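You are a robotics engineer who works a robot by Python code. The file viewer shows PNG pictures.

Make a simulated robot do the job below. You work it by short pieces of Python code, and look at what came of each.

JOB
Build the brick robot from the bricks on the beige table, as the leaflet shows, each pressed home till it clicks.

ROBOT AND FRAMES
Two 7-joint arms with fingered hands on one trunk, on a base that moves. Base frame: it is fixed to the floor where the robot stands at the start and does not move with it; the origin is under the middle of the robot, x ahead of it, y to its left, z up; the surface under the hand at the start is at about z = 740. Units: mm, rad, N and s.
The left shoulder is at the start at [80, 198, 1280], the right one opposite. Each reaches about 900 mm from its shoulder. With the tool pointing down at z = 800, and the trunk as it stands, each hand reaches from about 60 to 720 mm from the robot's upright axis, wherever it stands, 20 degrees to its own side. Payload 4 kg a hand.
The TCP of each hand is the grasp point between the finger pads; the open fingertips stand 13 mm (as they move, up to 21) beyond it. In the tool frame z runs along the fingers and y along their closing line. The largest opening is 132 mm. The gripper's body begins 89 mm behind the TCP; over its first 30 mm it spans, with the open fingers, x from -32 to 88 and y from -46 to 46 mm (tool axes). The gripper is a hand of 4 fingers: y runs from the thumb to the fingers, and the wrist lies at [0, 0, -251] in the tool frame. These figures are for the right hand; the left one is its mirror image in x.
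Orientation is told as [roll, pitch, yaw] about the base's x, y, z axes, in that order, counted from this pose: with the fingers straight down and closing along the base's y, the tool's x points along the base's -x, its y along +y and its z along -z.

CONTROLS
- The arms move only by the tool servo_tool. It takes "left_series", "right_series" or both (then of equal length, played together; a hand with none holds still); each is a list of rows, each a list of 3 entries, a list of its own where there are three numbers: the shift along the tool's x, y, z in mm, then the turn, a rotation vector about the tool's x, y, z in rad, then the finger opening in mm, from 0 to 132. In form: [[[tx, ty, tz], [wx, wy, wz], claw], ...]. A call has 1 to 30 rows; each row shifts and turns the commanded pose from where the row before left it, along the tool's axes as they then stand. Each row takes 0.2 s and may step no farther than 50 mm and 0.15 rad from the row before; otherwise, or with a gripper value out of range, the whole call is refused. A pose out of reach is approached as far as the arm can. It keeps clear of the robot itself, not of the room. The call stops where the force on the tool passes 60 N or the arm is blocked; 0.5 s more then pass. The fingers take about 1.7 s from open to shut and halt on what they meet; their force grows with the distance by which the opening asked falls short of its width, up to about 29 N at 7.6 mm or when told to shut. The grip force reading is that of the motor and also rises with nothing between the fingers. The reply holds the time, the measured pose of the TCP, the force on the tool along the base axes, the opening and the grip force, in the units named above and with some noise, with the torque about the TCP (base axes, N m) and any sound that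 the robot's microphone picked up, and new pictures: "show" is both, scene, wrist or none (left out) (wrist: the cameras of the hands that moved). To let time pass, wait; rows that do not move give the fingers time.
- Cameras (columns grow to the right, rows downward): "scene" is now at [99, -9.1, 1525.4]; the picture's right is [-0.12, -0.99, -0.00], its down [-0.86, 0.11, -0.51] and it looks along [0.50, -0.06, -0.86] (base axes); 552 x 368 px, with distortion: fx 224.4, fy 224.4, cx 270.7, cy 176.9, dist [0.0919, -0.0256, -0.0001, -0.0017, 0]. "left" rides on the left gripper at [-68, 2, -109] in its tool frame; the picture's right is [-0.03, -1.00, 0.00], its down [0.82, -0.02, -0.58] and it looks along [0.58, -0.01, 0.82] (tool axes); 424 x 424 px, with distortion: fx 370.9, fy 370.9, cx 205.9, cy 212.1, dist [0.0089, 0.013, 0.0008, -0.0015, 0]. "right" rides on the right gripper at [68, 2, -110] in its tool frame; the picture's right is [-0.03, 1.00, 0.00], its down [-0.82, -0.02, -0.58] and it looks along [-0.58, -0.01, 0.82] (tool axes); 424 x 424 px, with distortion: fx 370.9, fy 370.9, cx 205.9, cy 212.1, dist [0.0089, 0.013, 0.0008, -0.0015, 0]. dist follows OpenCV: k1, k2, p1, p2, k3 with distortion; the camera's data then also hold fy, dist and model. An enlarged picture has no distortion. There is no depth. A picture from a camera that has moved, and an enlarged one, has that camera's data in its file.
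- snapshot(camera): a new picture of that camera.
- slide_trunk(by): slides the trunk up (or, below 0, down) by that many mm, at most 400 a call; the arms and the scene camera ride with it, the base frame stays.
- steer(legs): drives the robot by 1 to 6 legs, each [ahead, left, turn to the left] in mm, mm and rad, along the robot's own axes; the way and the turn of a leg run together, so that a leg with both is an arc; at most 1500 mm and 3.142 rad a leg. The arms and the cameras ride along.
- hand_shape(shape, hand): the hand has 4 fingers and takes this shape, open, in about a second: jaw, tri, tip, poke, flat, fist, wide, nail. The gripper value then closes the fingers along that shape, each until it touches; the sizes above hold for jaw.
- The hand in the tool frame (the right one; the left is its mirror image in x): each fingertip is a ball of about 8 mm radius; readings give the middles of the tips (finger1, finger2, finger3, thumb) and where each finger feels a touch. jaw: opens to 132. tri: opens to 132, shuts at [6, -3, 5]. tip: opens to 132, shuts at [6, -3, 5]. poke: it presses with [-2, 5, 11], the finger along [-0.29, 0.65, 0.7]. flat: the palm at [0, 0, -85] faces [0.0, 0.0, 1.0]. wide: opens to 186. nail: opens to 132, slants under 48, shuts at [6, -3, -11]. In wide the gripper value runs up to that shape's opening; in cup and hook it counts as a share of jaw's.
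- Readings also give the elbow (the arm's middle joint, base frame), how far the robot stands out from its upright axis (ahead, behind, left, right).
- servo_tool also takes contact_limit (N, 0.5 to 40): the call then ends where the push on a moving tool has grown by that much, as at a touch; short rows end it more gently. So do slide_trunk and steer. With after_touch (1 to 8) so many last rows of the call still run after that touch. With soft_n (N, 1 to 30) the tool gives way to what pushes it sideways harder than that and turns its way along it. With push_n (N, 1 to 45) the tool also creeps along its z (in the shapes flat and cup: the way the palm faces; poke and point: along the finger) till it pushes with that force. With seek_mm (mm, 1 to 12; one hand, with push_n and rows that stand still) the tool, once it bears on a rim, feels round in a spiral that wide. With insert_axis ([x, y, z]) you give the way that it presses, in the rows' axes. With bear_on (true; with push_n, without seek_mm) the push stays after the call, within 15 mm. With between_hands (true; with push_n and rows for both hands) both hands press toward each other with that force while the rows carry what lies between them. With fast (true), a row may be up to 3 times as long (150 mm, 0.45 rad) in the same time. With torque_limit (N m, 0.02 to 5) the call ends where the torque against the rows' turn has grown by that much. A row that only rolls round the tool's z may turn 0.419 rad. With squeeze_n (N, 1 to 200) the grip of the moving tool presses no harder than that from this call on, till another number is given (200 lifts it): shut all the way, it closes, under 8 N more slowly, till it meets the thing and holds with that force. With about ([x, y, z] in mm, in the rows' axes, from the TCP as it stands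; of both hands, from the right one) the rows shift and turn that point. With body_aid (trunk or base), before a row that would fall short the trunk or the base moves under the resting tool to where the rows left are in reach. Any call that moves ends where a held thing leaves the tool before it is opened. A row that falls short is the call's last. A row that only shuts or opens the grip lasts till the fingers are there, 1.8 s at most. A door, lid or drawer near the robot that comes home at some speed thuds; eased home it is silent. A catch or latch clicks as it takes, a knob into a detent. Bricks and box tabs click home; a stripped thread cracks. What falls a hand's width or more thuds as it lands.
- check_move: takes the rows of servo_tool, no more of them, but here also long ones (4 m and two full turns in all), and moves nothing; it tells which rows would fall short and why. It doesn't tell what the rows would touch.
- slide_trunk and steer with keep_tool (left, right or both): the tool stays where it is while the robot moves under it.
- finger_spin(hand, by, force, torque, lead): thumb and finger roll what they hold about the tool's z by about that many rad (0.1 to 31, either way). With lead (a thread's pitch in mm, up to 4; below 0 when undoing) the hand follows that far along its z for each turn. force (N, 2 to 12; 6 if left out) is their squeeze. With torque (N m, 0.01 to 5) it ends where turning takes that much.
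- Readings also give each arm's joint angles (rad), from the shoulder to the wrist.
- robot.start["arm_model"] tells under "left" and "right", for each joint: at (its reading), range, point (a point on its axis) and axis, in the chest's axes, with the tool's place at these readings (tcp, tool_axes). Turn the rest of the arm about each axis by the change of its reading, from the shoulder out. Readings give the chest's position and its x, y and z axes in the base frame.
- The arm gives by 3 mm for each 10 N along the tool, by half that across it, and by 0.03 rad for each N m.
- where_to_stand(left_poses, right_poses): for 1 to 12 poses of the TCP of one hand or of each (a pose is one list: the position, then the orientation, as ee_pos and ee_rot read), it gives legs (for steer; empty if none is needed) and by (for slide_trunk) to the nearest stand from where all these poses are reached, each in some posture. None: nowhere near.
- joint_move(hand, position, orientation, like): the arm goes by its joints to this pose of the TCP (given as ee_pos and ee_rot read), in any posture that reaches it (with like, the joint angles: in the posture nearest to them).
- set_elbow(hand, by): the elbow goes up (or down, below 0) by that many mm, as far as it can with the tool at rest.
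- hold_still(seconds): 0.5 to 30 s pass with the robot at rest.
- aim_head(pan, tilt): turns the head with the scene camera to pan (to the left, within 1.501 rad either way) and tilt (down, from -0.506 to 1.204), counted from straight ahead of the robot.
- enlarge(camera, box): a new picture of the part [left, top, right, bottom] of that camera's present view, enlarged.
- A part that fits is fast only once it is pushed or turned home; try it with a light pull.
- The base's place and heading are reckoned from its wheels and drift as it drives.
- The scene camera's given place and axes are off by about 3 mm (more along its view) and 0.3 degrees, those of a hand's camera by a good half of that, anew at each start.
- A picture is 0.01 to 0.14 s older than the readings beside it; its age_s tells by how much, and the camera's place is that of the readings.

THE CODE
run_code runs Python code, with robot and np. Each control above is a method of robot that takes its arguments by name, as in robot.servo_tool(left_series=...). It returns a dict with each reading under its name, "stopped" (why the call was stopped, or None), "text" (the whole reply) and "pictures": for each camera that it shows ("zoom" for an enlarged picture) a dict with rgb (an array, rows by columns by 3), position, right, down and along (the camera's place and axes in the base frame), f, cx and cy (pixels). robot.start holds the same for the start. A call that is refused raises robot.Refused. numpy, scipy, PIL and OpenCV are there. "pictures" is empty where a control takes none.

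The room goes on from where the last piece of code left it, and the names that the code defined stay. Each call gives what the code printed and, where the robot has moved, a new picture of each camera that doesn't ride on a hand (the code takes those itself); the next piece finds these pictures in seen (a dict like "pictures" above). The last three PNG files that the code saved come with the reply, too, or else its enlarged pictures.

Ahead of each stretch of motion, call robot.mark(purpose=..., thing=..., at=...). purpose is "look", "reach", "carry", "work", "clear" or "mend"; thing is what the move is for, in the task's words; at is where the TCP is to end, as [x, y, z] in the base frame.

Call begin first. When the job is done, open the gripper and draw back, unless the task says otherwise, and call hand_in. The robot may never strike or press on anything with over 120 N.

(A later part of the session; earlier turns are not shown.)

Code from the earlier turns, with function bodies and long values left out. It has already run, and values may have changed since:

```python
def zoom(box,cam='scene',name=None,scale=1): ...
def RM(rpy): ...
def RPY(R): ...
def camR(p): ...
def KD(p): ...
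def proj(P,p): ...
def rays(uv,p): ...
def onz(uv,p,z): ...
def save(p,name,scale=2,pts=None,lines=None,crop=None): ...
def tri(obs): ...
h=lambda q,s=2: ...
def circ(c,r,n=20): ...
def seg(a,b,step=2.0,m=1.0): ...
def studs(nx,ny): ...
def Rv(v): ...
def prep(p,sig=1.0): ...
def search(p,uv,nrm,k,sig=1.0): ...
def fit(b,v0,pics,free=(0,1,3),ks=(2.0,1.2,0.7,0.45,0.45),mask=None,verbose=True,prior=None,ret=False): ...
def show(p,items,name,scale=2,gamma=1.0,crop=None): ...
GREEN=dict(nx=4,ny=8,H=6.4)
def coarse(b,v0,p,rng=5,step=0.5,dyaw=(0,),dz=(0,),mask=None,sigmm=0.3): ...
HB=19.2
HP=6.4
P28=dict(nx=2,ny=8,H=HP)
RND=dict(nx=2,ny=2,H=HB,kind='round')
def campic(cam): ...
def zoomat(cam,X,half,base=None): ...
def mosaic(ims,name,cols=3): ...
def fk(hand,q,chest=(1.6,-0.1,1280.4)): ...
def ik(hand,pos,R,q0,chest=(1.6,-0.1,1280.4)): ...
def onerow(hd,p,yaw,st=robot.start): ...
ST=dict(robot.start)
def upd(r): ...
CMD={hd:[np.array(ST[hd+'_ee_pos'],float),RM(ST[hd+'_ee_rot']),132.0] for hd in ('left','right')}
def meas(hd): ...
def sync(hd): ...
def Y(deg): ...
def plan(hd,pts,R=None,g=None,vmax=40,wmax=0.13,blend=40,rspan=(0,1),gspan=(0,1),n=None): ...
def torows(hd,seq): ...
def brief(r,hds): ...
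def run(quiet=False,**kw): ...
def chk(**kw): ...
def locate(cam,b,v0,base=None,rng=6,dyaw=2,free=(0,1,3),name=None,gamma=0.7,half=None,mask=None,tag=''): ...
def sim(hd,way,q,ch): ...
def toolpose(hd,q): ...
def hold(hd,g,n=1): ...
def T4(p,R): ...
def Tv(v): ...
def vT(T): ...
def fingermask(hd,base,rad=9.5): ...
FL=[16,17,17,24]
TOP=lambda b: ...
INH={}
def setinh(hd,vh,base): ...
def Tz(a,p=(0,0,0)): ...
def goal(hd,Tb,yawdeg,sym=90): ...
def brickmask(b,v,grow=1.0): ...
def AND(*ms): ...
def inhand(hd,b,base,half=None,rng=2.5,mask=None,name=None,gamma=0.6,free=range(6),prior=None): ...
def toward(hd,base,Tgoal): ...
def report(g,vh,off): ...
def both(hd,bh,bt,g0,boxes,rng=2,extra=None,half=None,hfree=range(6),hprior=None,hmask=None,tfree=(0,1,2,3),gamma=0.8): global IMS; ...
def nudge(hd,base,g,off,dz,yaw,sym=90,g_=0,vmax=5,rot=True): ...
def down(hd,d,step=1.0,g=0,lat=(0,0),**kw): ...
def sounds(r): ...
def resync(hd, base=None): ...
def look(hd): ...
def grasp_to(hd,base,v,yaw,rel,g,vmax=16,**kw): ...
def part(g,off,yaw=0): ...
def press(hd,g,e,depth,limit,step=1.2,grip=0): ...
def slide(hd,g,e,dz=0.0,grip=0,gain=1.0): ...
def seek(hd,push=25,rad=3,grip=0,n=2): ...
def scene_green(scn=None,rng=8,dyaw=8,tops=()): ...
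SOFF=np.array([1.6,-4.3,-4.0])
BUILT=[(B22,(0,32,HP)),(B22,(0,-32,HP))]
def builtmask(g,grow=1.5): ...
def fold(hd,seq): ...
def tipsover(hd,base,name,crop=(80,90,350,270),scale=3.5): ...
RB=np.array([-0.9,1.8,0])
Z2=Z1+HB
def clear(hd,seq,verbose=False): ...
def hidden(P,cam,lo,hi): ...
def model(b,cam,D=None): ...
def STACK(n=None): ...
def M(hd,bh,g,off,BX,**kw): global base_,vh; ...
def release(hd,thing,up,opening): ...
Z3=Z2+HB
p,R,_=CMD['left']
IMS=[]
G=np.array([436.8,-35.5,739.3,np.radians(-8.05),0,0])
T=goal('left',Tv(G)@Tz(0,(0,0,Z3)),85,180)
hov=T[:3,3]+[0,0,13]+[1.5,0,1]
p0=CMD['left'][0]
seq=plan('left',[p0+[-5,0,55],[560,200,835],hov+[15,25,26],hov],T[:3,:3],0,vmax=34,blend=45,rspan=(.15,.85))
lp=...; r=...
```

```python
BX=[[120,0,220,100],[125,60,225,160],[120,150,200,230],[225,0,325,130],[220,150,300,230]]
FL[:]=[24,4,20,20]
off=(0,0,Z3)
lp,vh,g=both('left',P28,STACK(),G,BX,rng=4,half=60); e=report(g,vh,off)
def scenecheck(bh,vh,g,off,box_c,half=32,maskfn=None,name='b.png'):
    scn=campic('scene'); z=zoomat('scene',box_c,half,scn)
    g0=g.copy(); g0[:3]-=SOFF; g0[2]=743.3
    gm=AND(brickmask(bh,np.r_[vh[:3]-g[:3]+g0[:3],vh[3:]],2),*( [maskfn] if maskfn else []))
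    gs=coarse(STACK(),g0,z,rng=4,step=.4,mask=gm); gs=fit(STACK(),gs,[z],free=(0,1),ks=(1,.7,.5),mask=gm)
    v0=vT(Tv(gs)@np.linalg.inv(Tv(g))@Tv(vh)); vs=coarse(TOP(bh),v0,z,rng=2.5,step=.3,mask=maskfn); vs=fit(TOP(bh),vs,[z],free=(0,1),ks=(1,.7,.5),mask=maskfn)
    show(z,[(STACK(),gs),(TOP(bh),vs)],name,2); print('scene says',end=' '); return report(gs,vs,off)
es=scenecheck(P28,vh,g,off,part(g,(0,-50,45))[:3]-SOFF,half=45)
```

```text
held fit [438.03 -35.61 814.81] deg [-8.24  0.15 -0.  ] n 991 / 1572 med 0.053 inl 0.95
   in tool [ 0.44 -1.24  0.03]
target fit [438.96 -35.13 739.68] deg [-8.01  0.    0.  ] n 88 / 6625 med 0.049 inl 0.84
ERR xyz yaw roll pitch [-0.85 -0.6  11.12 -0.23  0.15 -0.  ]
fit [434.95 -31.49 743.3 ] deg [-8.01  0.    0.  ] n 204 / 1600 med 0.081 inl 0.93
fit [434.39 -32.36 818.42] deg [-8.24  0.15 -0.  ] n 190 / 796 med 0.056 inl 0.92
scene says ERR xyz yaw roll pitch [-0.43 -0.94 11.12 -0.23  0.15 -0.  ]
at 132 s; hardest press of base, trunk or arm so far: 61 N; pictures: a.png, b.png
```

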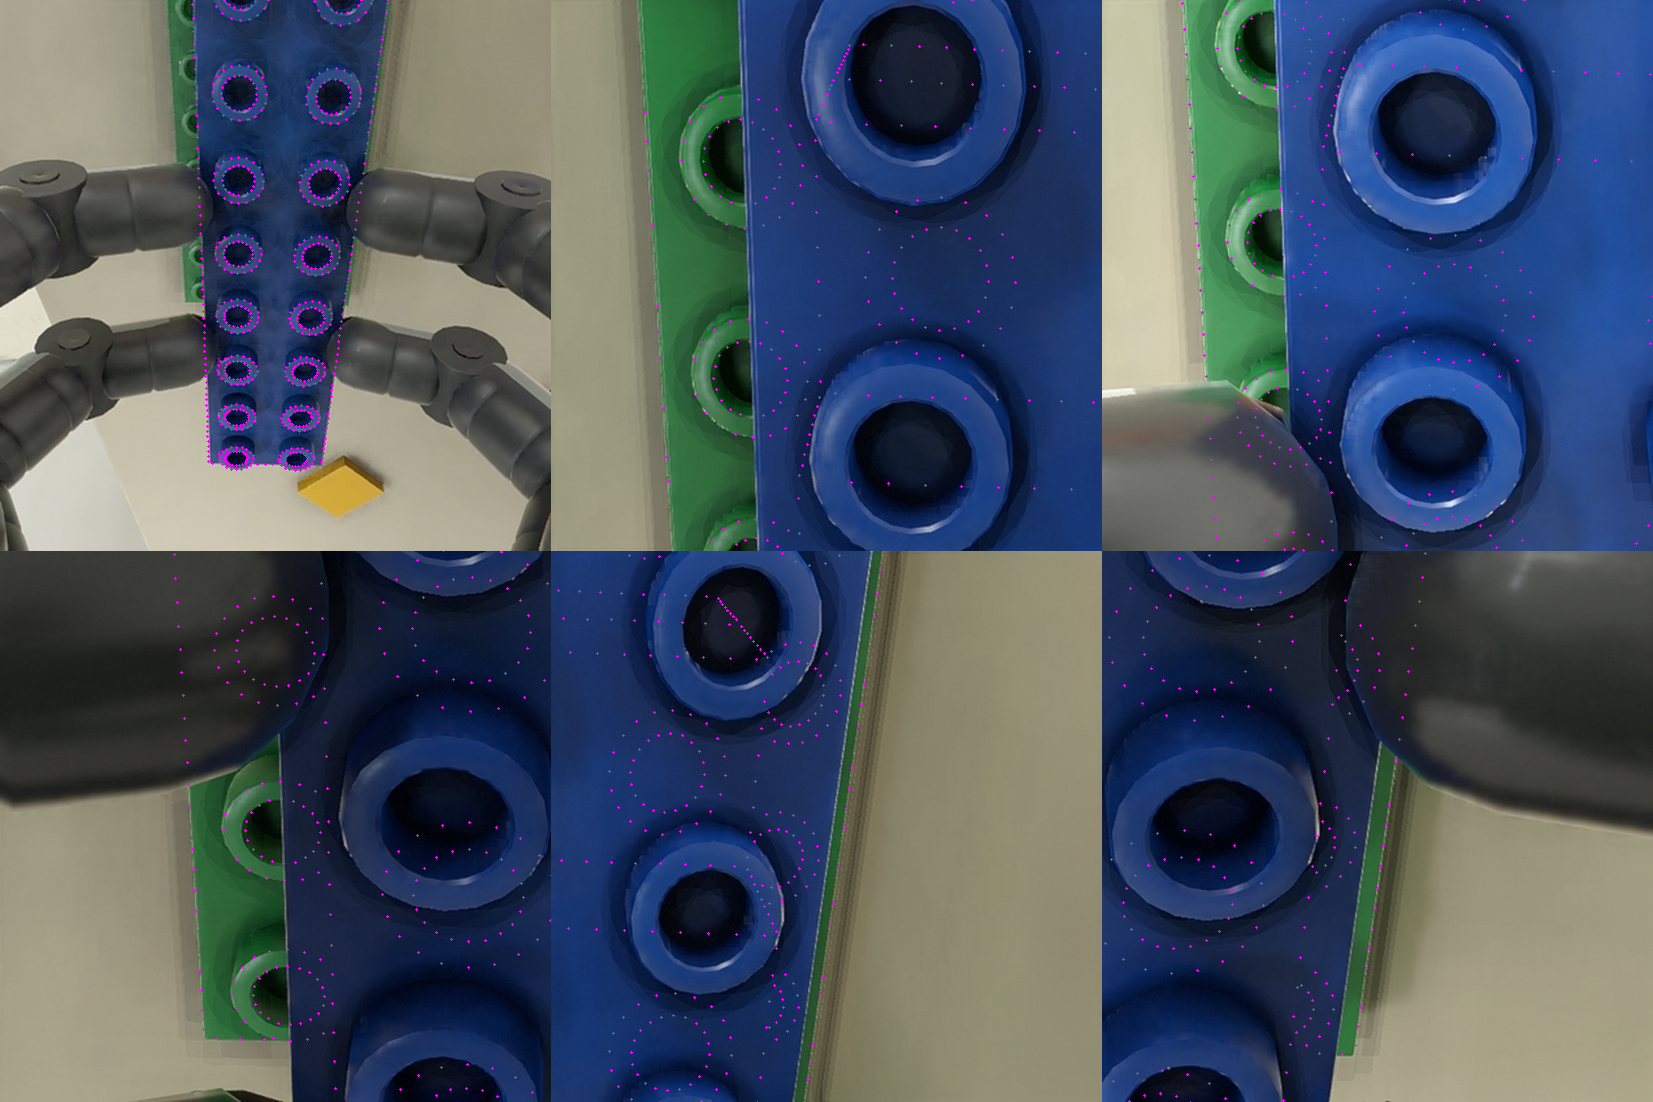

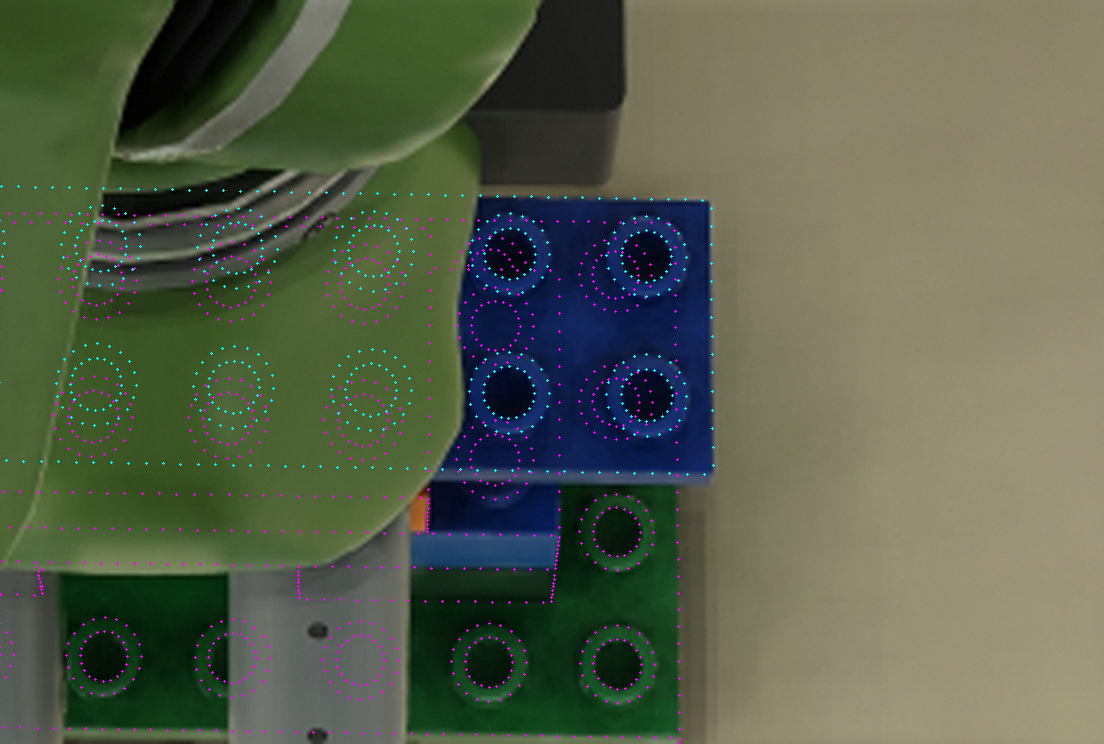

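```python
def adj(g,e,es,w=0.5):
    d=(np.array(e[:2])-np.array(es[:2]))*w; g=g.copy(); g[:3]+=Rv(g)@np.r_[d,0]; return g
def M2():
    global lp,vh,g,e
    lp,vh,g=both('left',P28,STACK(),g,BX,rng=2.5,half=60); e=report(g,vh,off)
    es=scenecheck(P28,vh,g,off,part(g,(0,-50,45))[:3]-SOFF,half=45); g=adj(g,e,es); print('mean',end=' '); e=report(g,vh,off); mosaic(IMS[:3],'a.png')
g=adj(g,e,es)
r=nudge('left',lp,g,off,5.8,85,sym=180,vmax=4)
M2()
```

```text
left t 132.6 pos [436.6, -34.2, 807.8] rot [-0.8  -0.23 82.74] F [0.3, -0.6, 0.2] M [0.03, 0.01, 0.02] w 26.0 gf 13.6 | cmd-meas [ 1.32 -0.11  4.1 ]
   >> None ['left_touch: [[-16.0, 15.3, -5.2], [20.2, 14.6, -3.7], [18.5, -15.0, -4.0], [-19.6, -17.1, -4.2]]', "left joints allow a turn about the tool's z of: [2.967, -2.967]", 'hardest press of base, trunk or arm so far: 61 N', 'stops so far: 4']
held fit [438.15 -35.94 808.62] deg [-8.1   0.17  0.08] n 1025 / 1572 med 0.053 inl 0.95
   in tool [ 0.4  -1.26 -0.03]
target fit [437.83 -36.16 739.65] deg [-7.82  0.    0.  ] n 114 / 6455 med 0.076 inl 0.88
ERR xyz yaw roll pitch [ 0.28  0.26  4.97 -0.29  0.17  0.08]
fit [434.84 -31.45 743.3 ] deg [-7.82  0.    0.  ] n 189 / 1600 med 0.078 inl 0.91
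fit [435.46 -31.42 812.27] deg [-8.1   0.17  0.08] n 200 / 796 med 0.067 inl 0.93
scene says ERR xyz yaw roll pitch [ 0.61  0.11  4.97 -0.29  0.17  0.08]
mean ERR xyz yaw roll pitch [ 0.45  0.18  4.97 -0.29  0.17  0.08]
at 133 s; hardest press of base, trunk or arm so far: 61 N; pictures: scene, b.png, a.png
```

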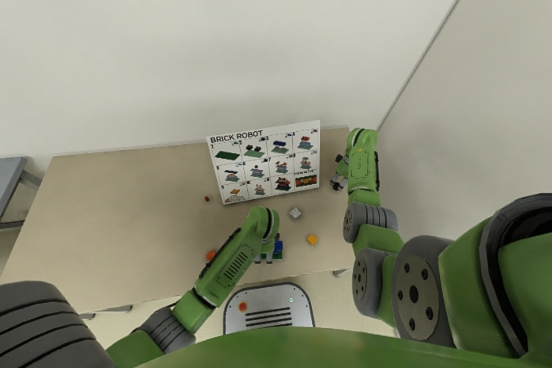

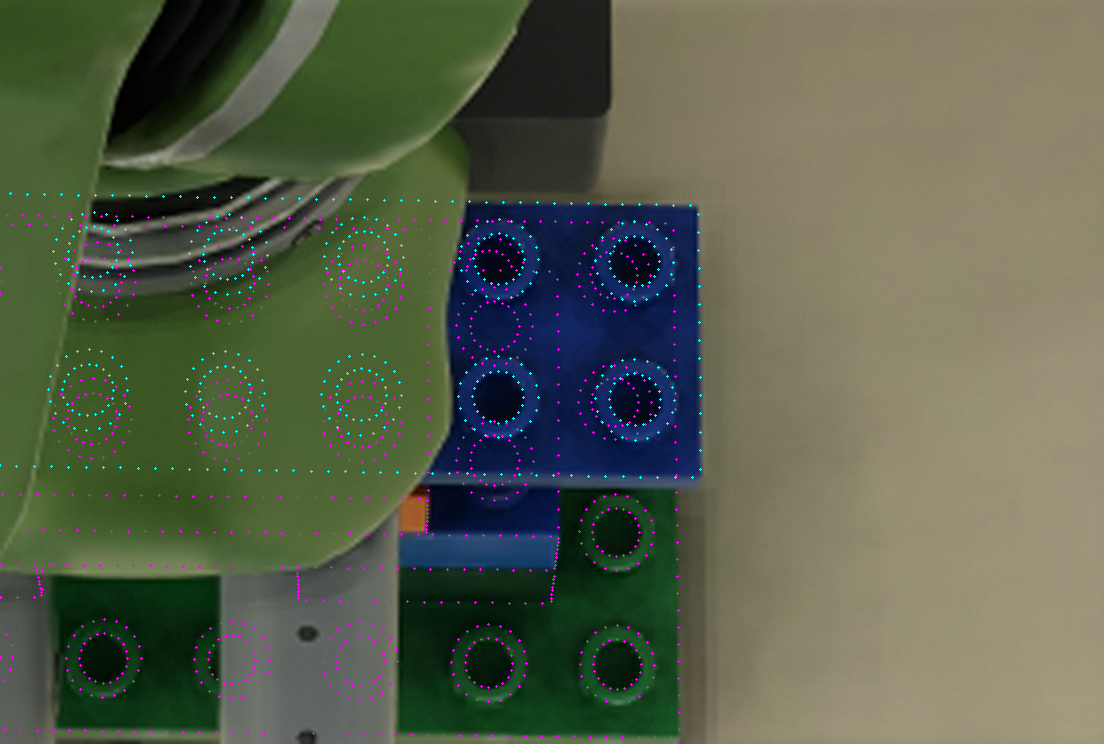

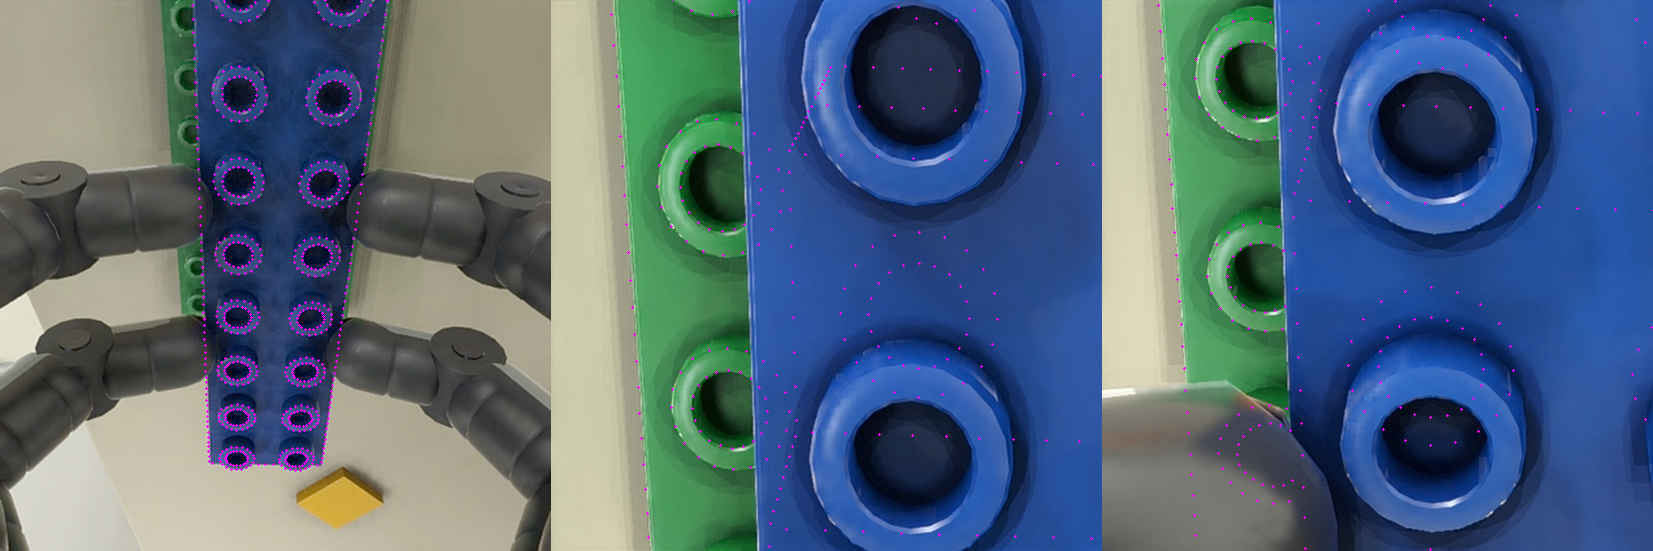

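```python
robot.mark(purpose='work',thing='blue 2x8 plate',at=(np.array(ST['left_ee_pos'])-[0,0,5]).tolist())
r=down('left',5.5,step=1.1,lat=-(Rv(g)@np.r_[e[:2],0])[:2]*0.6,contact_limit=12); print(r['left_fingertips'])
M2()
```

```text
left t 133.7 pos [437.9, -34.9, 806.7] rot [-0.74 -0.11 82.68] F [-1.5, 0.0, 5.5] M [-0.01, 0.0, 0.02] w 26.5 gf 14.0 | cmd-meas [-0.26  0.52 -0.3 ]
   >> None ['left_touch: [[-16.1, 14.2, -5.2], [20.5, 15.3, -5.2], [18.0, -15.3, -4.2], [-19.2, -17.0, -5.6]]', "left joints allow a turn about the tool's z of: [2.967, -2.967]", 'hardest press of base, trunk or arm so far: 61 N', 'stops so far: 4']
[[-18.0, 20.0, -12.4], [18.3, 20.3, -12.1], [18.1, -20.5, -10.5], [-18.4, -21.1, -12.1]]
held fit [438.48 -35.17 807.45] deg [-8.18 -0.07 -0.31] n 997 / 1572 med 0.049 inl 0.93
   in tool [ 0.36 -1.15 -0.24]
target fit [438.74 -35.4  740.29] deg [-8.05  0.    0.  ] n 158 / 6485 med 0.069 inl 0.89
ERR xyz yaw roll pitch [-0.29  0.2   3.16 -0.13 -0.07 -0.31]
fit [435.55 -31.35 743.3 ] deg [-8.05  0.    0.  ] n 200 / 1600 med 0.067 inl 0.94
fit [435.75 -31.48 810.46] deg [-8.18 -0.07 -0.31] n 186 / 796 med 0.069 inl 0.92
scene says ERR xyz yaw roll pitch [ 0.22 -0.1   3.16 -0.13 -0.07 -0.31]
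mean ERR xyz yaw roll pitch [-0.04  0.05  3.16 -0.13 -0.07 -0.31]
at 134 s; hardest press of base, trunk or arm so far: 61 N; pictures: scene, b.png, a.png
```

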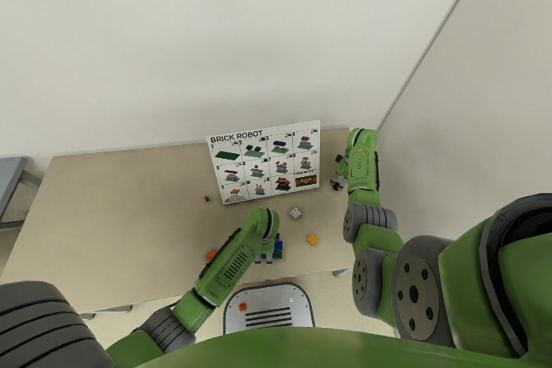

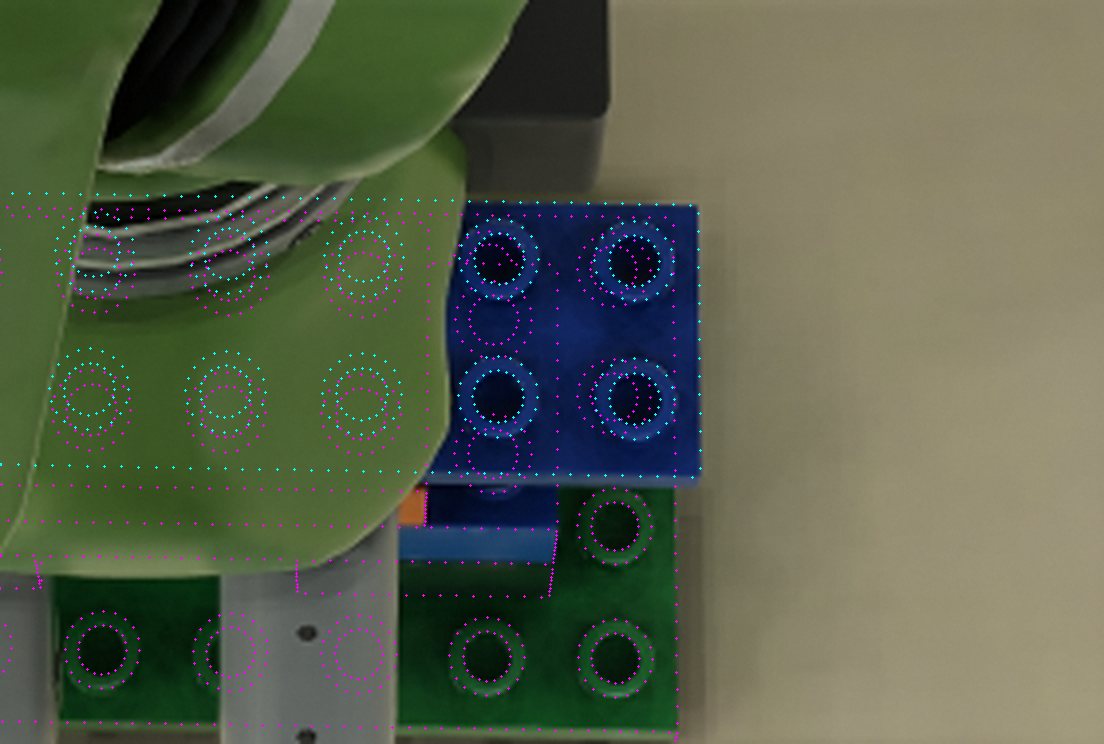

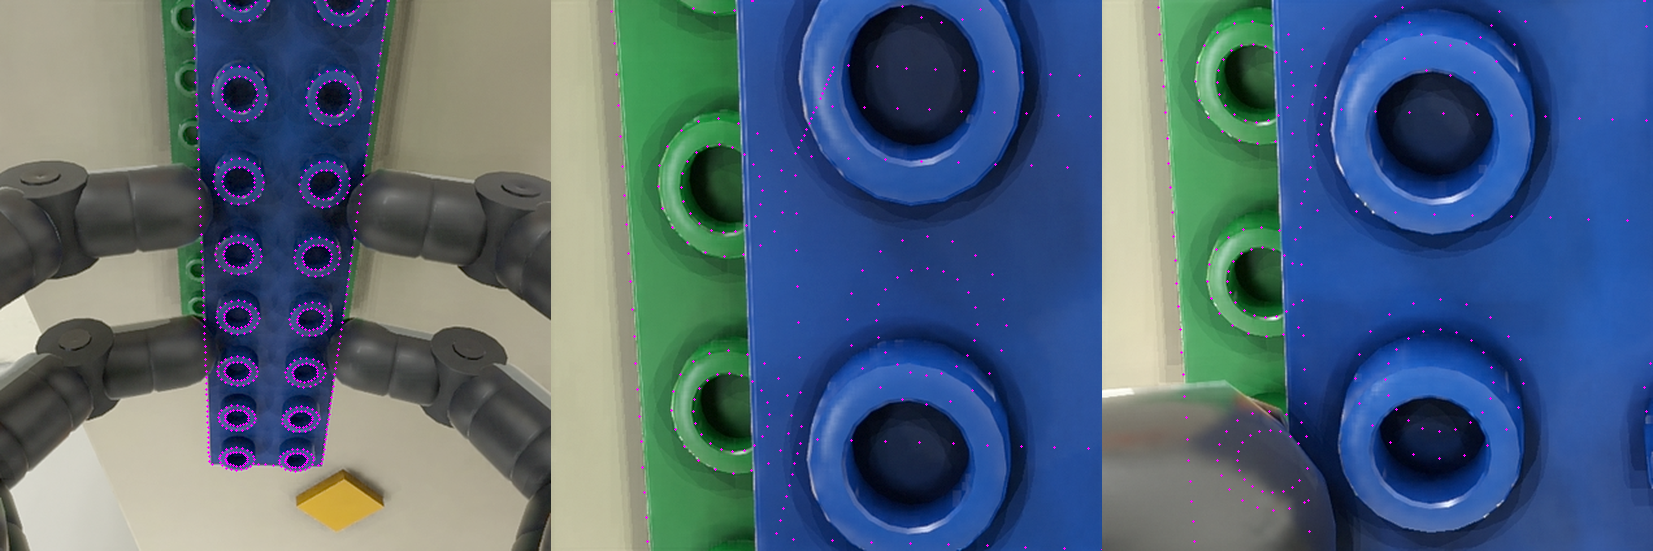

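```python
r=down('left',12,step=1.2,contact_limit=33,squeeze_n=200); print(r['left_fingertips'])
M2()
```

```text
left t 135.9 pos [437.7, -35.8, 801.1] rot [-1.03  0.06 82.68] F [-4.2, 6.2, 27.1] M [0.04, 0.08, -0.05] w 27.0 gf 28.7 | cmd-meas [-0.06  1.42 -6.7 ]
   >> None ['left_touch: [[-17.3, 15.0, -4.9], [20.1, 16.1, -4.7], [19.4, -16.0, -4.5], [-19.7, -15.9, -4.8]]', "left joints allow a turn about the tool's z of: [2.967, -2.967]", 'heard: click', 'hardest press of base, trunk or arm so far: 61 N', 'stops so far: 4']
[[-18.5, 21.1, -12.7], [17.8, 21.3, -13.2], [18.3, -21.4, -12.0], [-19.5, -21.6, -12.9]]
held fit [438.35 -35.51 804.03] deg [-8.06 -0.15  0.15] n 996 / 1572 med 0.050 inl 0.92
   in tool [ 0.38 -0.95 -1.24]
target fit [438.54 -35.63 740.  ] deg [-7.97  0.    0.  ] n 157 / 6385 med 0.041 inl 0.87
ERR xyz yaw roll pitch [-0.2   0.09  0.02 -0.09 -0.15  0.15]
fit [436.22 -32.04 743.3 ] deg [-7.97  0.    0.  ] n 177 / 1604 med 0.082 inl 0.92
fit [436.35 -32.21 807.32] deg [-8.06 -0.15  0.15] n 195 / 796 med 0.065 inl 0.91
scene says ERR xyz yaw roll pitch [ 0.15 -0.15  0.02 -0.09 -0.15  0.15]
mean ERR xyz yaw roll pitch [-0.02 -0.03  0.02 -0.09 -0.15  0.15]
at 136 s; hardest press of base, trunk or arm so far: 61 N; pictures: scene, b.png, a.png
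```

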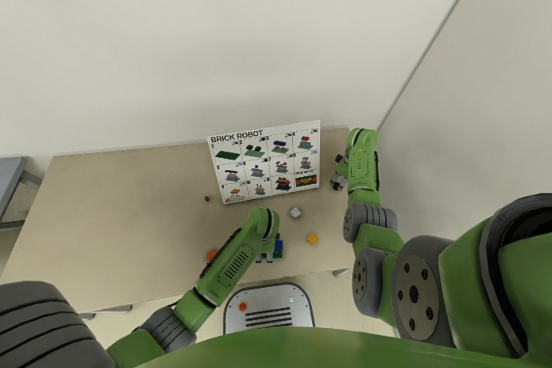

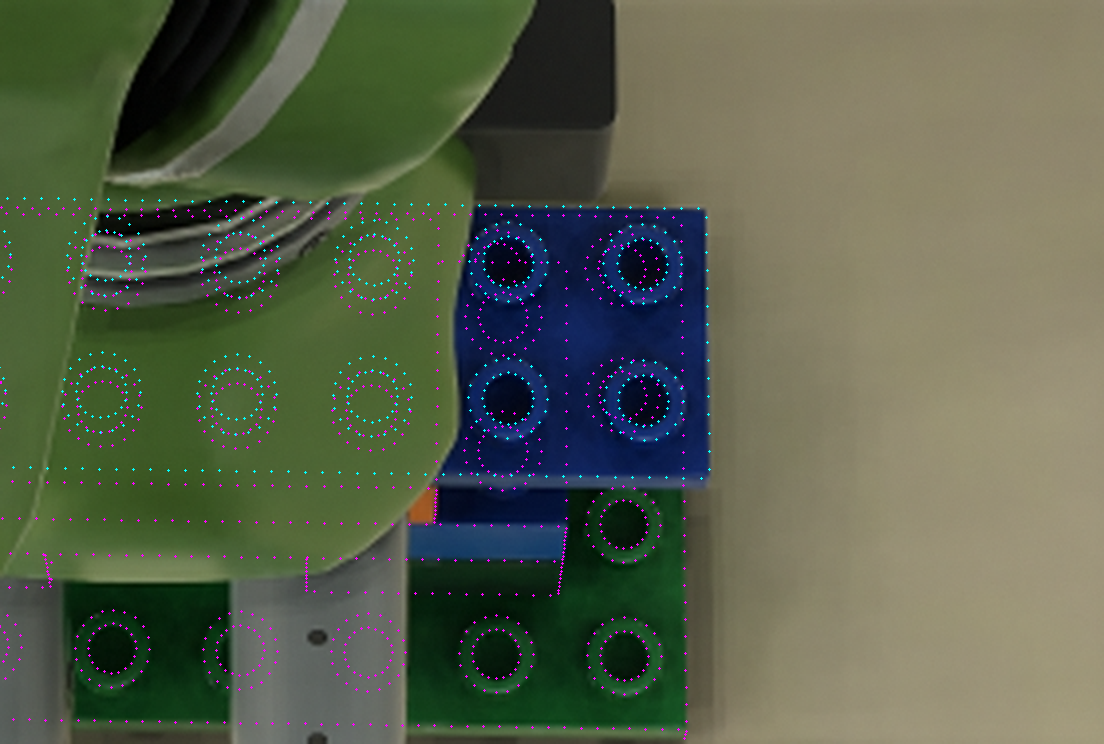

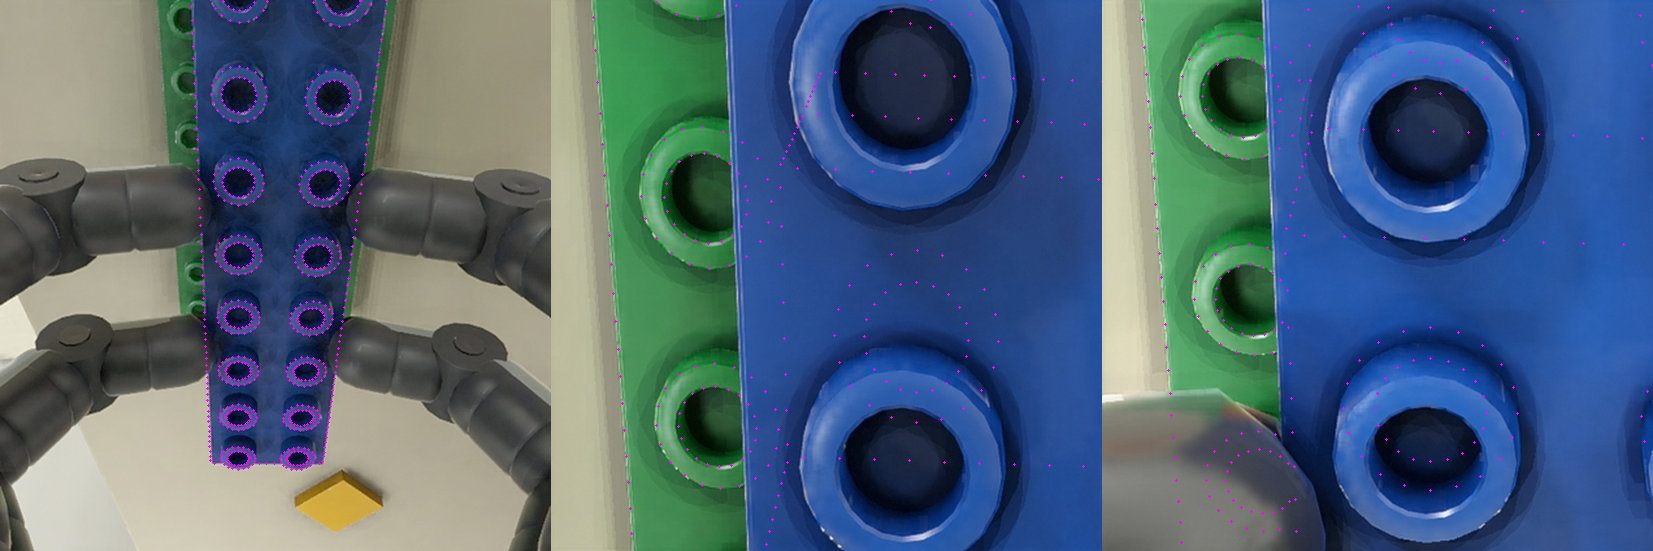

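```python
G=np.array([437.8,-36,739.3,np.radians(-8.0),0,0]); BUILT.append((P28,(0,0,Z3))); Z4=Z3+HP
r=release('left','blue 2x8 plate',9.5,46)
FL[:]=[16,17,17,24]
rp=look('right'); IMS=[]
v=locate('right',RND,[666,-377,739,np.radians(45.4)],rp,free=(0,1,2,3),gamma=0.55)
pm,Rm=toolpose('right',rp); print('round in tool',Rm.T@(v[:3]-pm))
Rg=Y(np.degrees(v[3])); pg,Rg=toward('right',rp,T4(v[:3]-Rg@(RB+[0,0,19.5]),Rg))
p=CMD['left'][0].copy(); Rl=Y(216.1); tl=np.array([440.5,162,815.])+Rl@[22,0,0]
sl=plan('left',[p+[0,0,42],[495,70,848],tl+[0,0,25],tl],Rl,132,vmax=35,blend=30,rspan=(.12,.95),gspan=(.15,.9)); clear('left',sl); print(len(sl))
sr=plan('right',[pg+[0,0,20],pg],Rg,32,vmax=14,blend=10)
sr=hold('right',36,len(sl)-len(sr))+sr
robot.mark(purpose='reach',thing='black round 2x2 brick (right hand), orange slope (left hand)',at=pg.tolist())
if chk(left=sl,right=sr):
    r=run(left=sl,right=sr); print(r['left_joint angles'])
    rp=look('right'); v=locate('right',TOP(RND),v,rp,rng=3,free=(0,1,2,3),gamma=0.55,half=27)
    pm,Rm=toolpose('right',rp); print('round in tool',Rm.T@(v[:3]-pm))
mosaic(IMS,'a.png')
```

```text
left t 137.4 pos [438.2, -34.7, 802.3] rot [-0.69 -0.34 82.74] F [-0.5, 0.1, 0.3] M [-0.01, -0.01, 0.01] w 47.3 gf 0.1 | cmd-meas [-0.56  0.32  1.6 ]
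   >> None ["left joints allow a turn about the tool's z of: [2.967, -2.967]", 'hardest press of base, trunk or arm so far: 61 N', 'stops so far: 4']
right  fit [ 665.46 -375.44  738.74] deg [45.17  0.    0.  ] n 206 / 231 med 0.057 inl 0.95
round in tool [-2.72  1.94 65.63]
left trunk margin 42 fold 381 ik err 0 q end [-0.01 -0.5   0.37  1.83  2.43  2.1   1.49]
24
check: every row is in reach
left t 142.5 pos [457.1, 174.3, 812.5] rot [  -0.11   -0.11 -144.16] F [0.1, -0.5, 0.2] M [0.02, 0.01, 0.01] w 131.8 gf 0.1 | cmd-meas [1.18 0.66 2.5 ]
right t 142.5 pos [666.5, -376.1, 758.1] rot [ 0.11 -0.11 45.21] F [0.3, -0.2, -0.1] M [0.0, -0.01, -0.06] w 32.9 gf 0.1 | cmd-meas [ 0.72  0.52 -1.23]
   >> None ["left joints allow a turn about the tool's z of: [4.538, -1.396]", "right joints allow a turn about the tool's z of: [2.967, -2.967]", 'hardest press of base, trunk or arm so far: 61 N', 'stops so far: 4']
[-0.01, -0.504, 0.356, 1.838, 2.431, 2.087, 1.499]
right  fit [ 665.56 -375.86  738.47] deg [45.25  0.    0.  ] n 191 / 210 med 0.039 inl 0.97
round in tool [-0.03  1.63 18.73]
at 143 s; hardest press of base, trunk or arm so far: 61 N; pictures: scene, a.png
```

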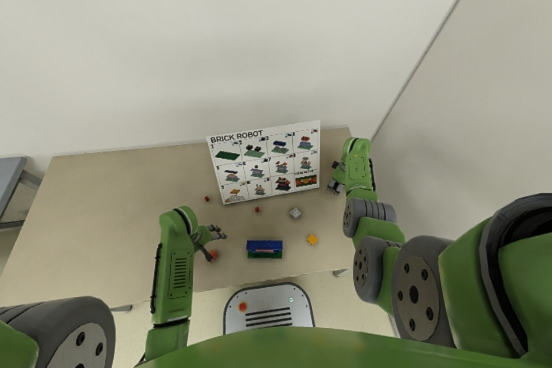

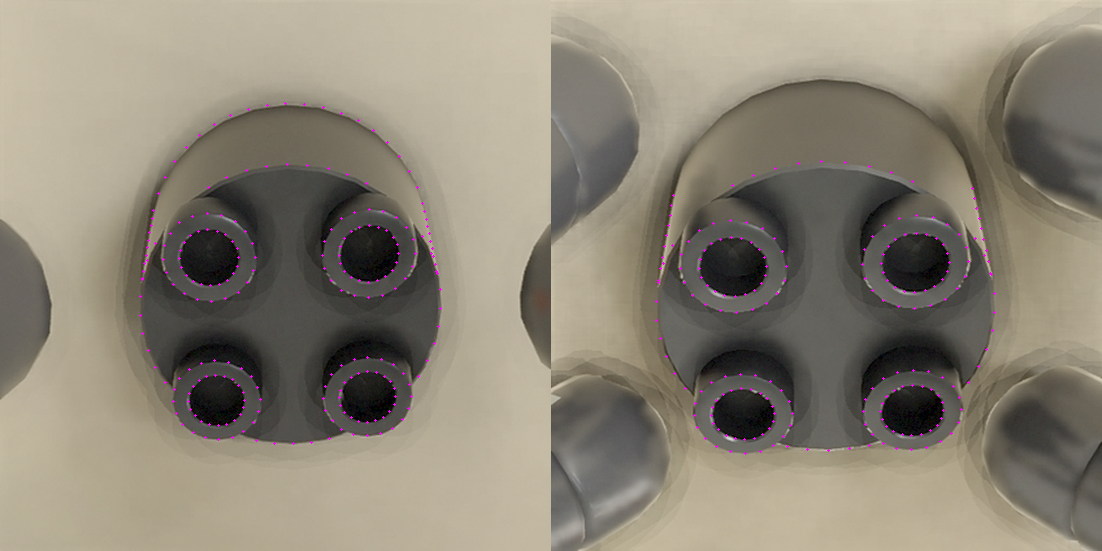

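```python
r=run(right=hold('right',0,1)); print(r['right_fingertips'])
rp=look('right'); setinh('right',v,rp); IMS=[]; vh=inhand('right',TOP(RND),rp,half=26); mosaic(IMS,'a.png')
```

```text
right t 143.8 pos [666.3, -376.1, 758.4] rot [ 0.11 -0.11 45.21] F [-0.2, 0.7, -0.5] M [-0.02, -0.02, -0.03] w 8.3 gf 24.3 | cmd-meas [ 0.92  0.52 -1.53]
   >> None ['right_touch: [[12.9, 9.0, 5.3], [-12.6, 9.3, 5.5], [-13.5, -9.2, 5.5], [12.7, -8.0, 5.9]]', "right joints allow a turn about the tool's z of: [2.967, -2.967]", 'hardest press of base, trunk or arm so far: 61 N', 'stops so far: 4']
[[18.3, 11.6, 4.5], [-17.9, 13.6, 5.2], [-18.1, -13.3, 5.4], [19.1, -12.4, 4.7]]
held fit [ 666.47 -374.21  738.62] deg [42.19  0.67  0.73] n 361 / 420 med 0.041 inl 0.96
   in tool [-1.94  2.03 18.92]
at 144 s; hardest press of base, trunk or arm so far: 61 N; pictures: scene, a.png
```

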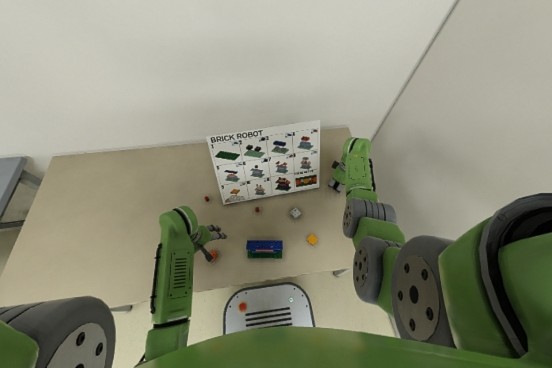

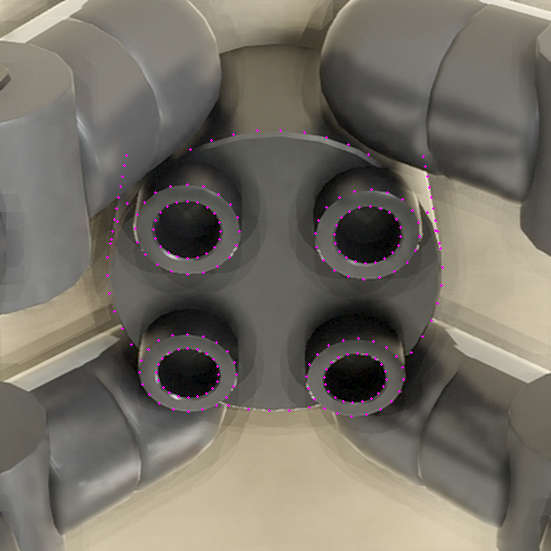

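```python
off=(0,0,Z4)
T=goal('right',Tv(G)@Tz(0,off),-8,90); print(T[:3,3],np.degrees(RPY(T[:3,:3])))
hov=T[:3,3]+[0,0,11]; p0=CMD['right'][0]
seq=plan('right',[p0+[-8,0,65],[570,-330,850],[520,-150,868],hov+[6,-10,26],hov],T[:3,:3],0,vmax=38,blend=45,rspan=(.3,.88)); clear('right',seq)
robot.mark(purpose='carry',thing='black round 2x2 brick',at=T[:3,3].tolist())
if chk(right=seq):
    r=run(right=seq+seq[-1:]*3); print(r['right_fingertips'])
    rp=look('right'); save(rp,'b.png',2)
```

```text
[435.45 -37.6  828.61] [-0.7  -0.8  -4.91]
right trunk margin 45 fold 388 ik err 0 q end [-0.71 -0.49  0.6   1.64  2.36  2.18  1.6 ]
check: every row is in reach
right t 147.6 pos [434.5, -37.1, 841.6] rot [-0.63 -0.86 -5.1 ] F [-0.1, 1.2, -0.3] M [-0.01, -0.01, -0.01] w 3.2 gf 20.2 | cmd-meas [ 0.95 -0.5  -1.99]
   >> None ['right_touch: [-, [-14.7, -1.5, 3.8], [-14.8, -7.0, 6.9], -]', "right joints allow a turn about the tool's z of: [1.396, -4.712]", 'hardest press of base, trunk or arm so far: 61 N', 'stops so far: 4']
[[18.0, 7.3, 3.8], [-18.1, 0.6, 2.1], [-18.4, -10.1, 4.4], [20.9, -1.4, 1.3]]
at 148 s; hardest press of base, trunk or arm so far: 61 N; pictures: scene, b.png
```

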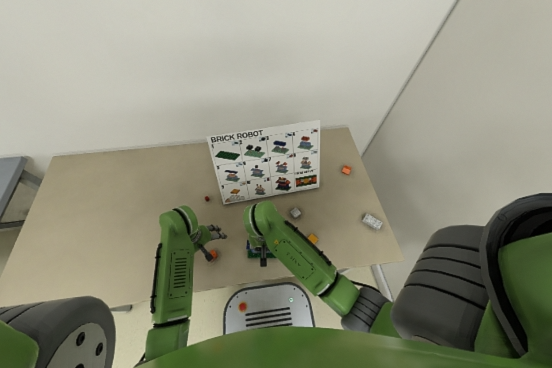

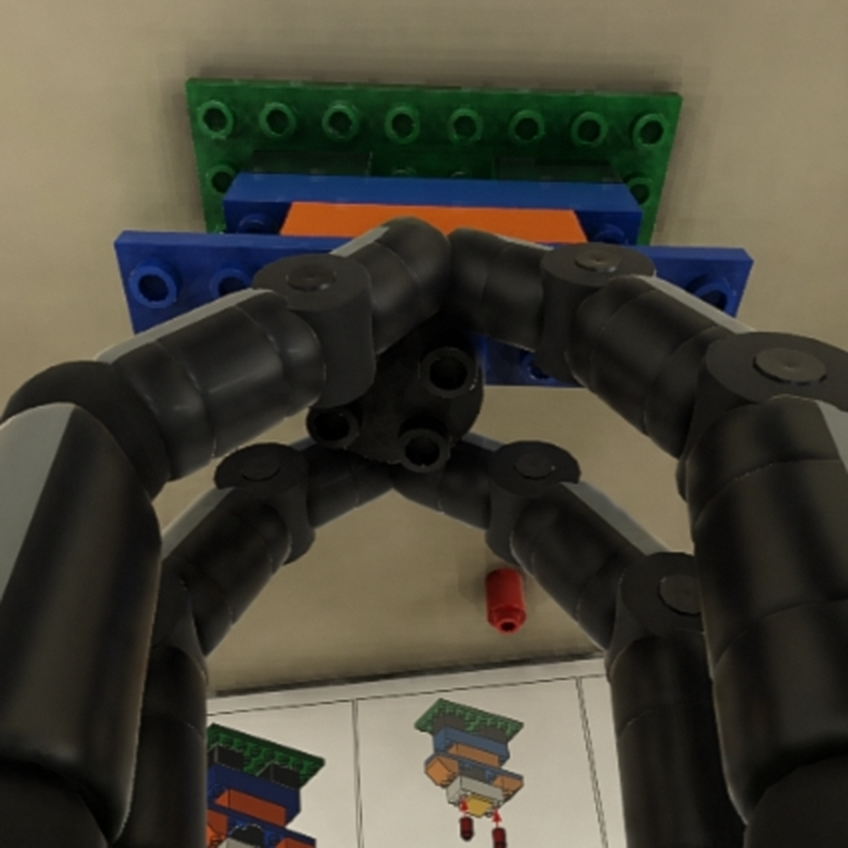

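```python
rp=look('right'); z=zoom([140,130,270,260],cam='right'); save(dict(rgb=(255*(z['rgb']/255.)**0.6).astype(np.uint8)),'b.png',2)
pm,Rm=toolpose('right',rp)
uv=h([(448,371),(423,449),(333,425)]); 
from scipy.optimize import least_squares
loc=np.array([[8,8,23.6],[-8,8,23.6],[-8,-8,23.6]])
best=None
for sgn in (1,-1):
    L=loc*[1,sgn,1]
    for y0 in np.radians([0,90,180,270]):
        s=least_squares(lambda x:(proj(L@Rv(np.r_[x,0,0]).T+x[:3],rp)-uv).ravel(),[pm[0],pm[1],pm[2]-19,y0])
        if best is None or s.cost<best.cost: best=s
print(best.x,best.cost); v=np.r_[best.x,0,0]
fm=fingermask('right',rp)
v=fit(TOP(RND),v,[z],free=range(6),ks=(1.5,1,.7,.5,.4)); show(z,[(RND,v)],'a.png',2,gamma=0.6); setinh('right',v,rp); print(INH['right'][:3,3])
```

```text
[433.92 -41.72 822.42   2.76] 1.2867401021985083
fit [435.24 -39.95 823.15] deg [158.7   -5.65   1.97] n 140 / 210 med 0.042 inl 0.97
[-0.9  -1.35 16.14]
at 148 s; hardest press of base, trunk or arm so far: 61 N; pictures: b.png, a.png
```

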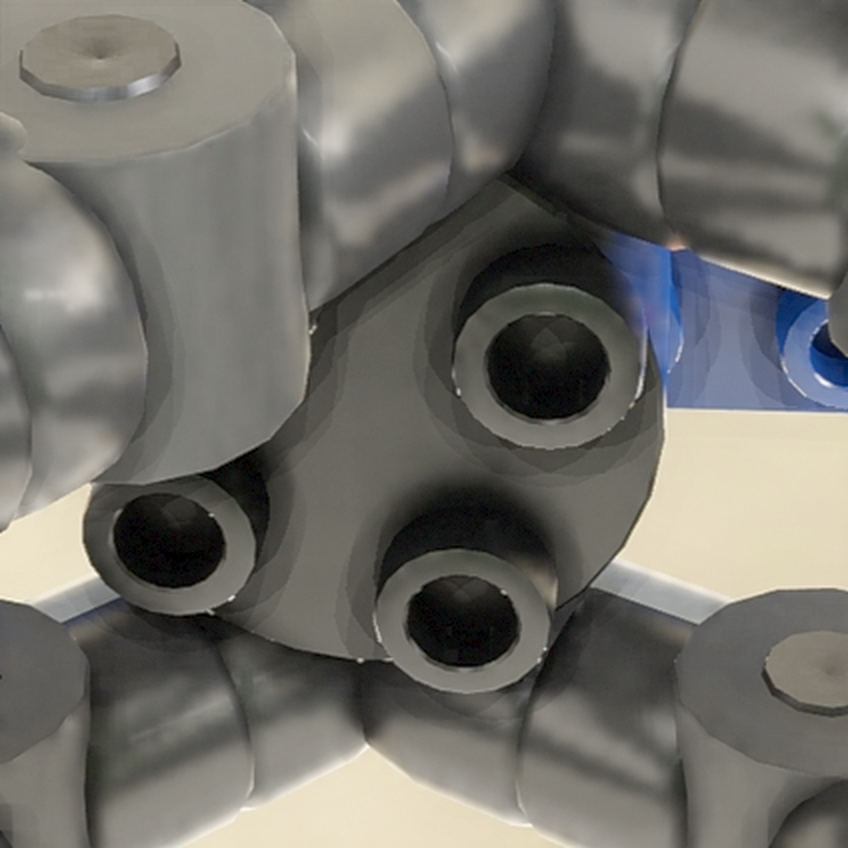

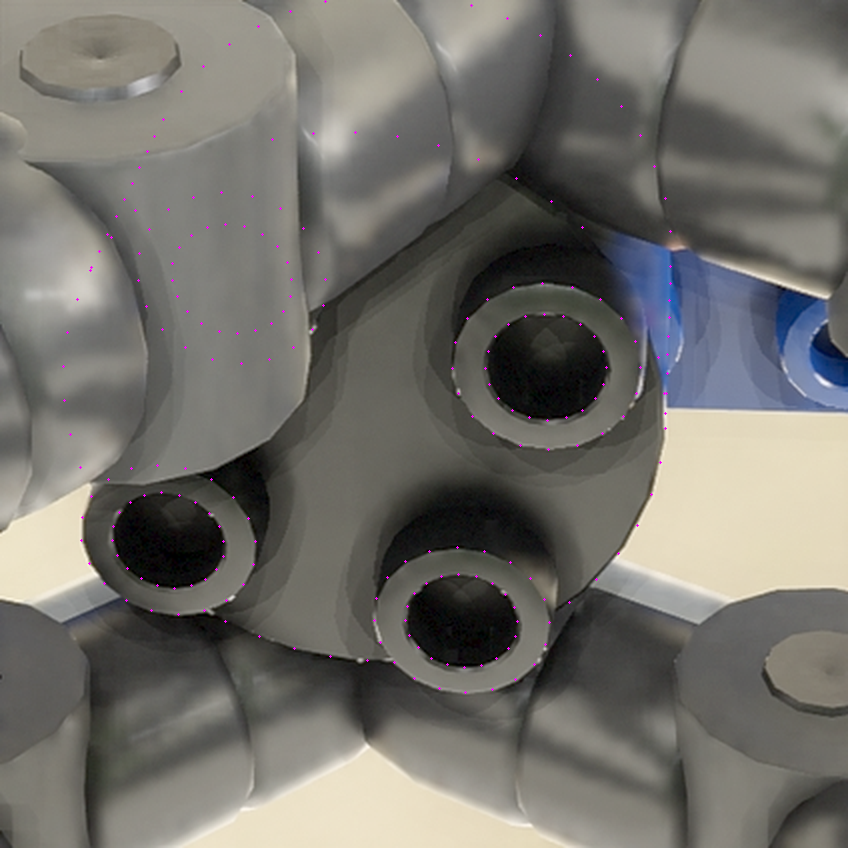

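```python
FM=fingermask
BX=[[50,30,210,190],[220,30,380,190]]
def Mr(rng=3):
    global rp,vh,g,e,IMS
    rp=look('right'); IMS=[]
    vh=inhand('right',TOP(RND),rp,half=24,gamma=0.6)
    mk=AND(fingermask('right',rp),brickmask(RND,vh)); zs=[zoom(b,cam='right') for b in BX]
    g=coarse(STACK(),g,rp,rng=rng,step=0.4,dz=(-1,0,1),mask=mk); g=fit(STACK(),g,zs,free=(0,1,2,3),ks=(1.2,.7,.5,.4),mask=mk)
    for z in zs: IMS.append(show(z,[(STACK(),g)],None,scale=1.3))
    mosaic(IMS,'a.png'); e=report(g,vh,off)
g=G.copy(); Mr(5)
```

```text
held fit [435.46 -39.96 823.  ] deg [158.75  -5.79   2.21] n 279 / 420 med 0.040 inl 0.97
   in tool [-1.12 -1.33 16.29]
fit [439.99 -34.86 737.75] deg [-8.15  0.    0.  ] n 423 / 3162 med 0.069 inl 0.90
ERR xyz yaw roll pitch [ -3.76  -5.69  14.85 -13.1   -5.79   2.21]
at 148 s; hardest press of base, trunk or arm so far: 61 N; pictures: a.png
```

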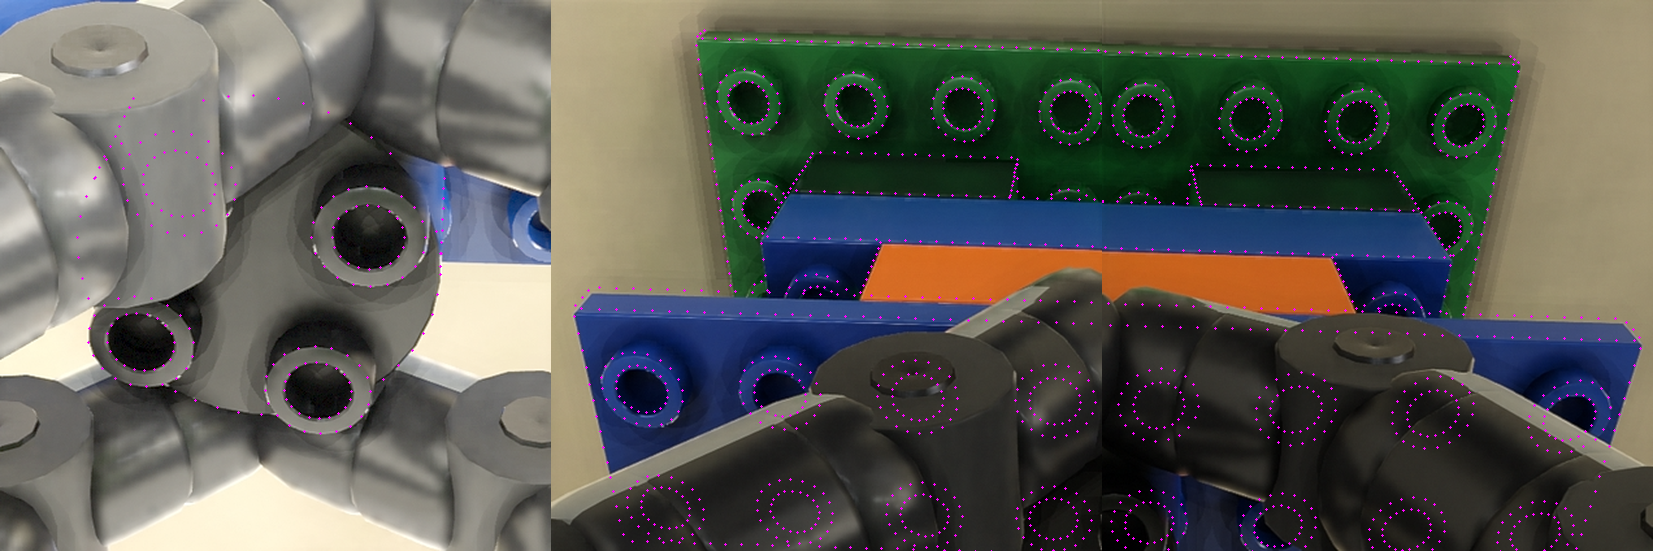

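```python
mk=AND(fingermask('right',rp),brickmask(RND,vh)); zs=[zoom(b,cam='right') for b in BX+[[50,100,140,190],[230,110,390,200]]]
g6=fit(STACK(),g,zs,free=range(6),ks=(1.2,.8,.5,.4),mask=mk); report(g6,vh,off)
g1=fit(STACK(1),g6,zs,free=(0,1,2,3),ks=(1.0,.7,.5,.4),mask=mk); report(g1,vh,off)
gg=fit(dict(parts=[(GREEN,(0,0,0))],nx=4,ny=8,H=6),g6,zs[:2],free=(0,1,2,3),ks=(.7,.5,.4),mask=AND(mk,*builtmask(g6))); report(gg,vh,off)
mosaic([show(z,[(STACK(),g6)],None,scale=1.5) for z in zs],'a.png',2)
```

```text
fit [439.79 -34.73 737.68] deg [-8.02  0.14  0.71] n 666 / 6316 med 0.065 inl 0.92
ERR xyz yaw roll pitch [ -4.61  -5.58  14.88 -13.23  -5.82   2.93]
fit [439.78 -34.74 737.67] deg [-7.99  0.14  0.71] n 94 / 3416 med 0.034 inl 0.96
ERR xyz yaw roll pitch [ -4.6   -5.56  14.9  -13.26  -5.82   2.93]
fit [439.73 -34.71 737.69] deg [-8.04  0.14  0.71] n 345 / 2948 med 0.058 inl 0.95
ERR xyz yaw roll pitch [ -4.55  -5.59  14.87 -13.21  -5.82   2.93]
at 148 s; hardest press of base, trunk or arm so far: 61 N; pictures: a.png
```

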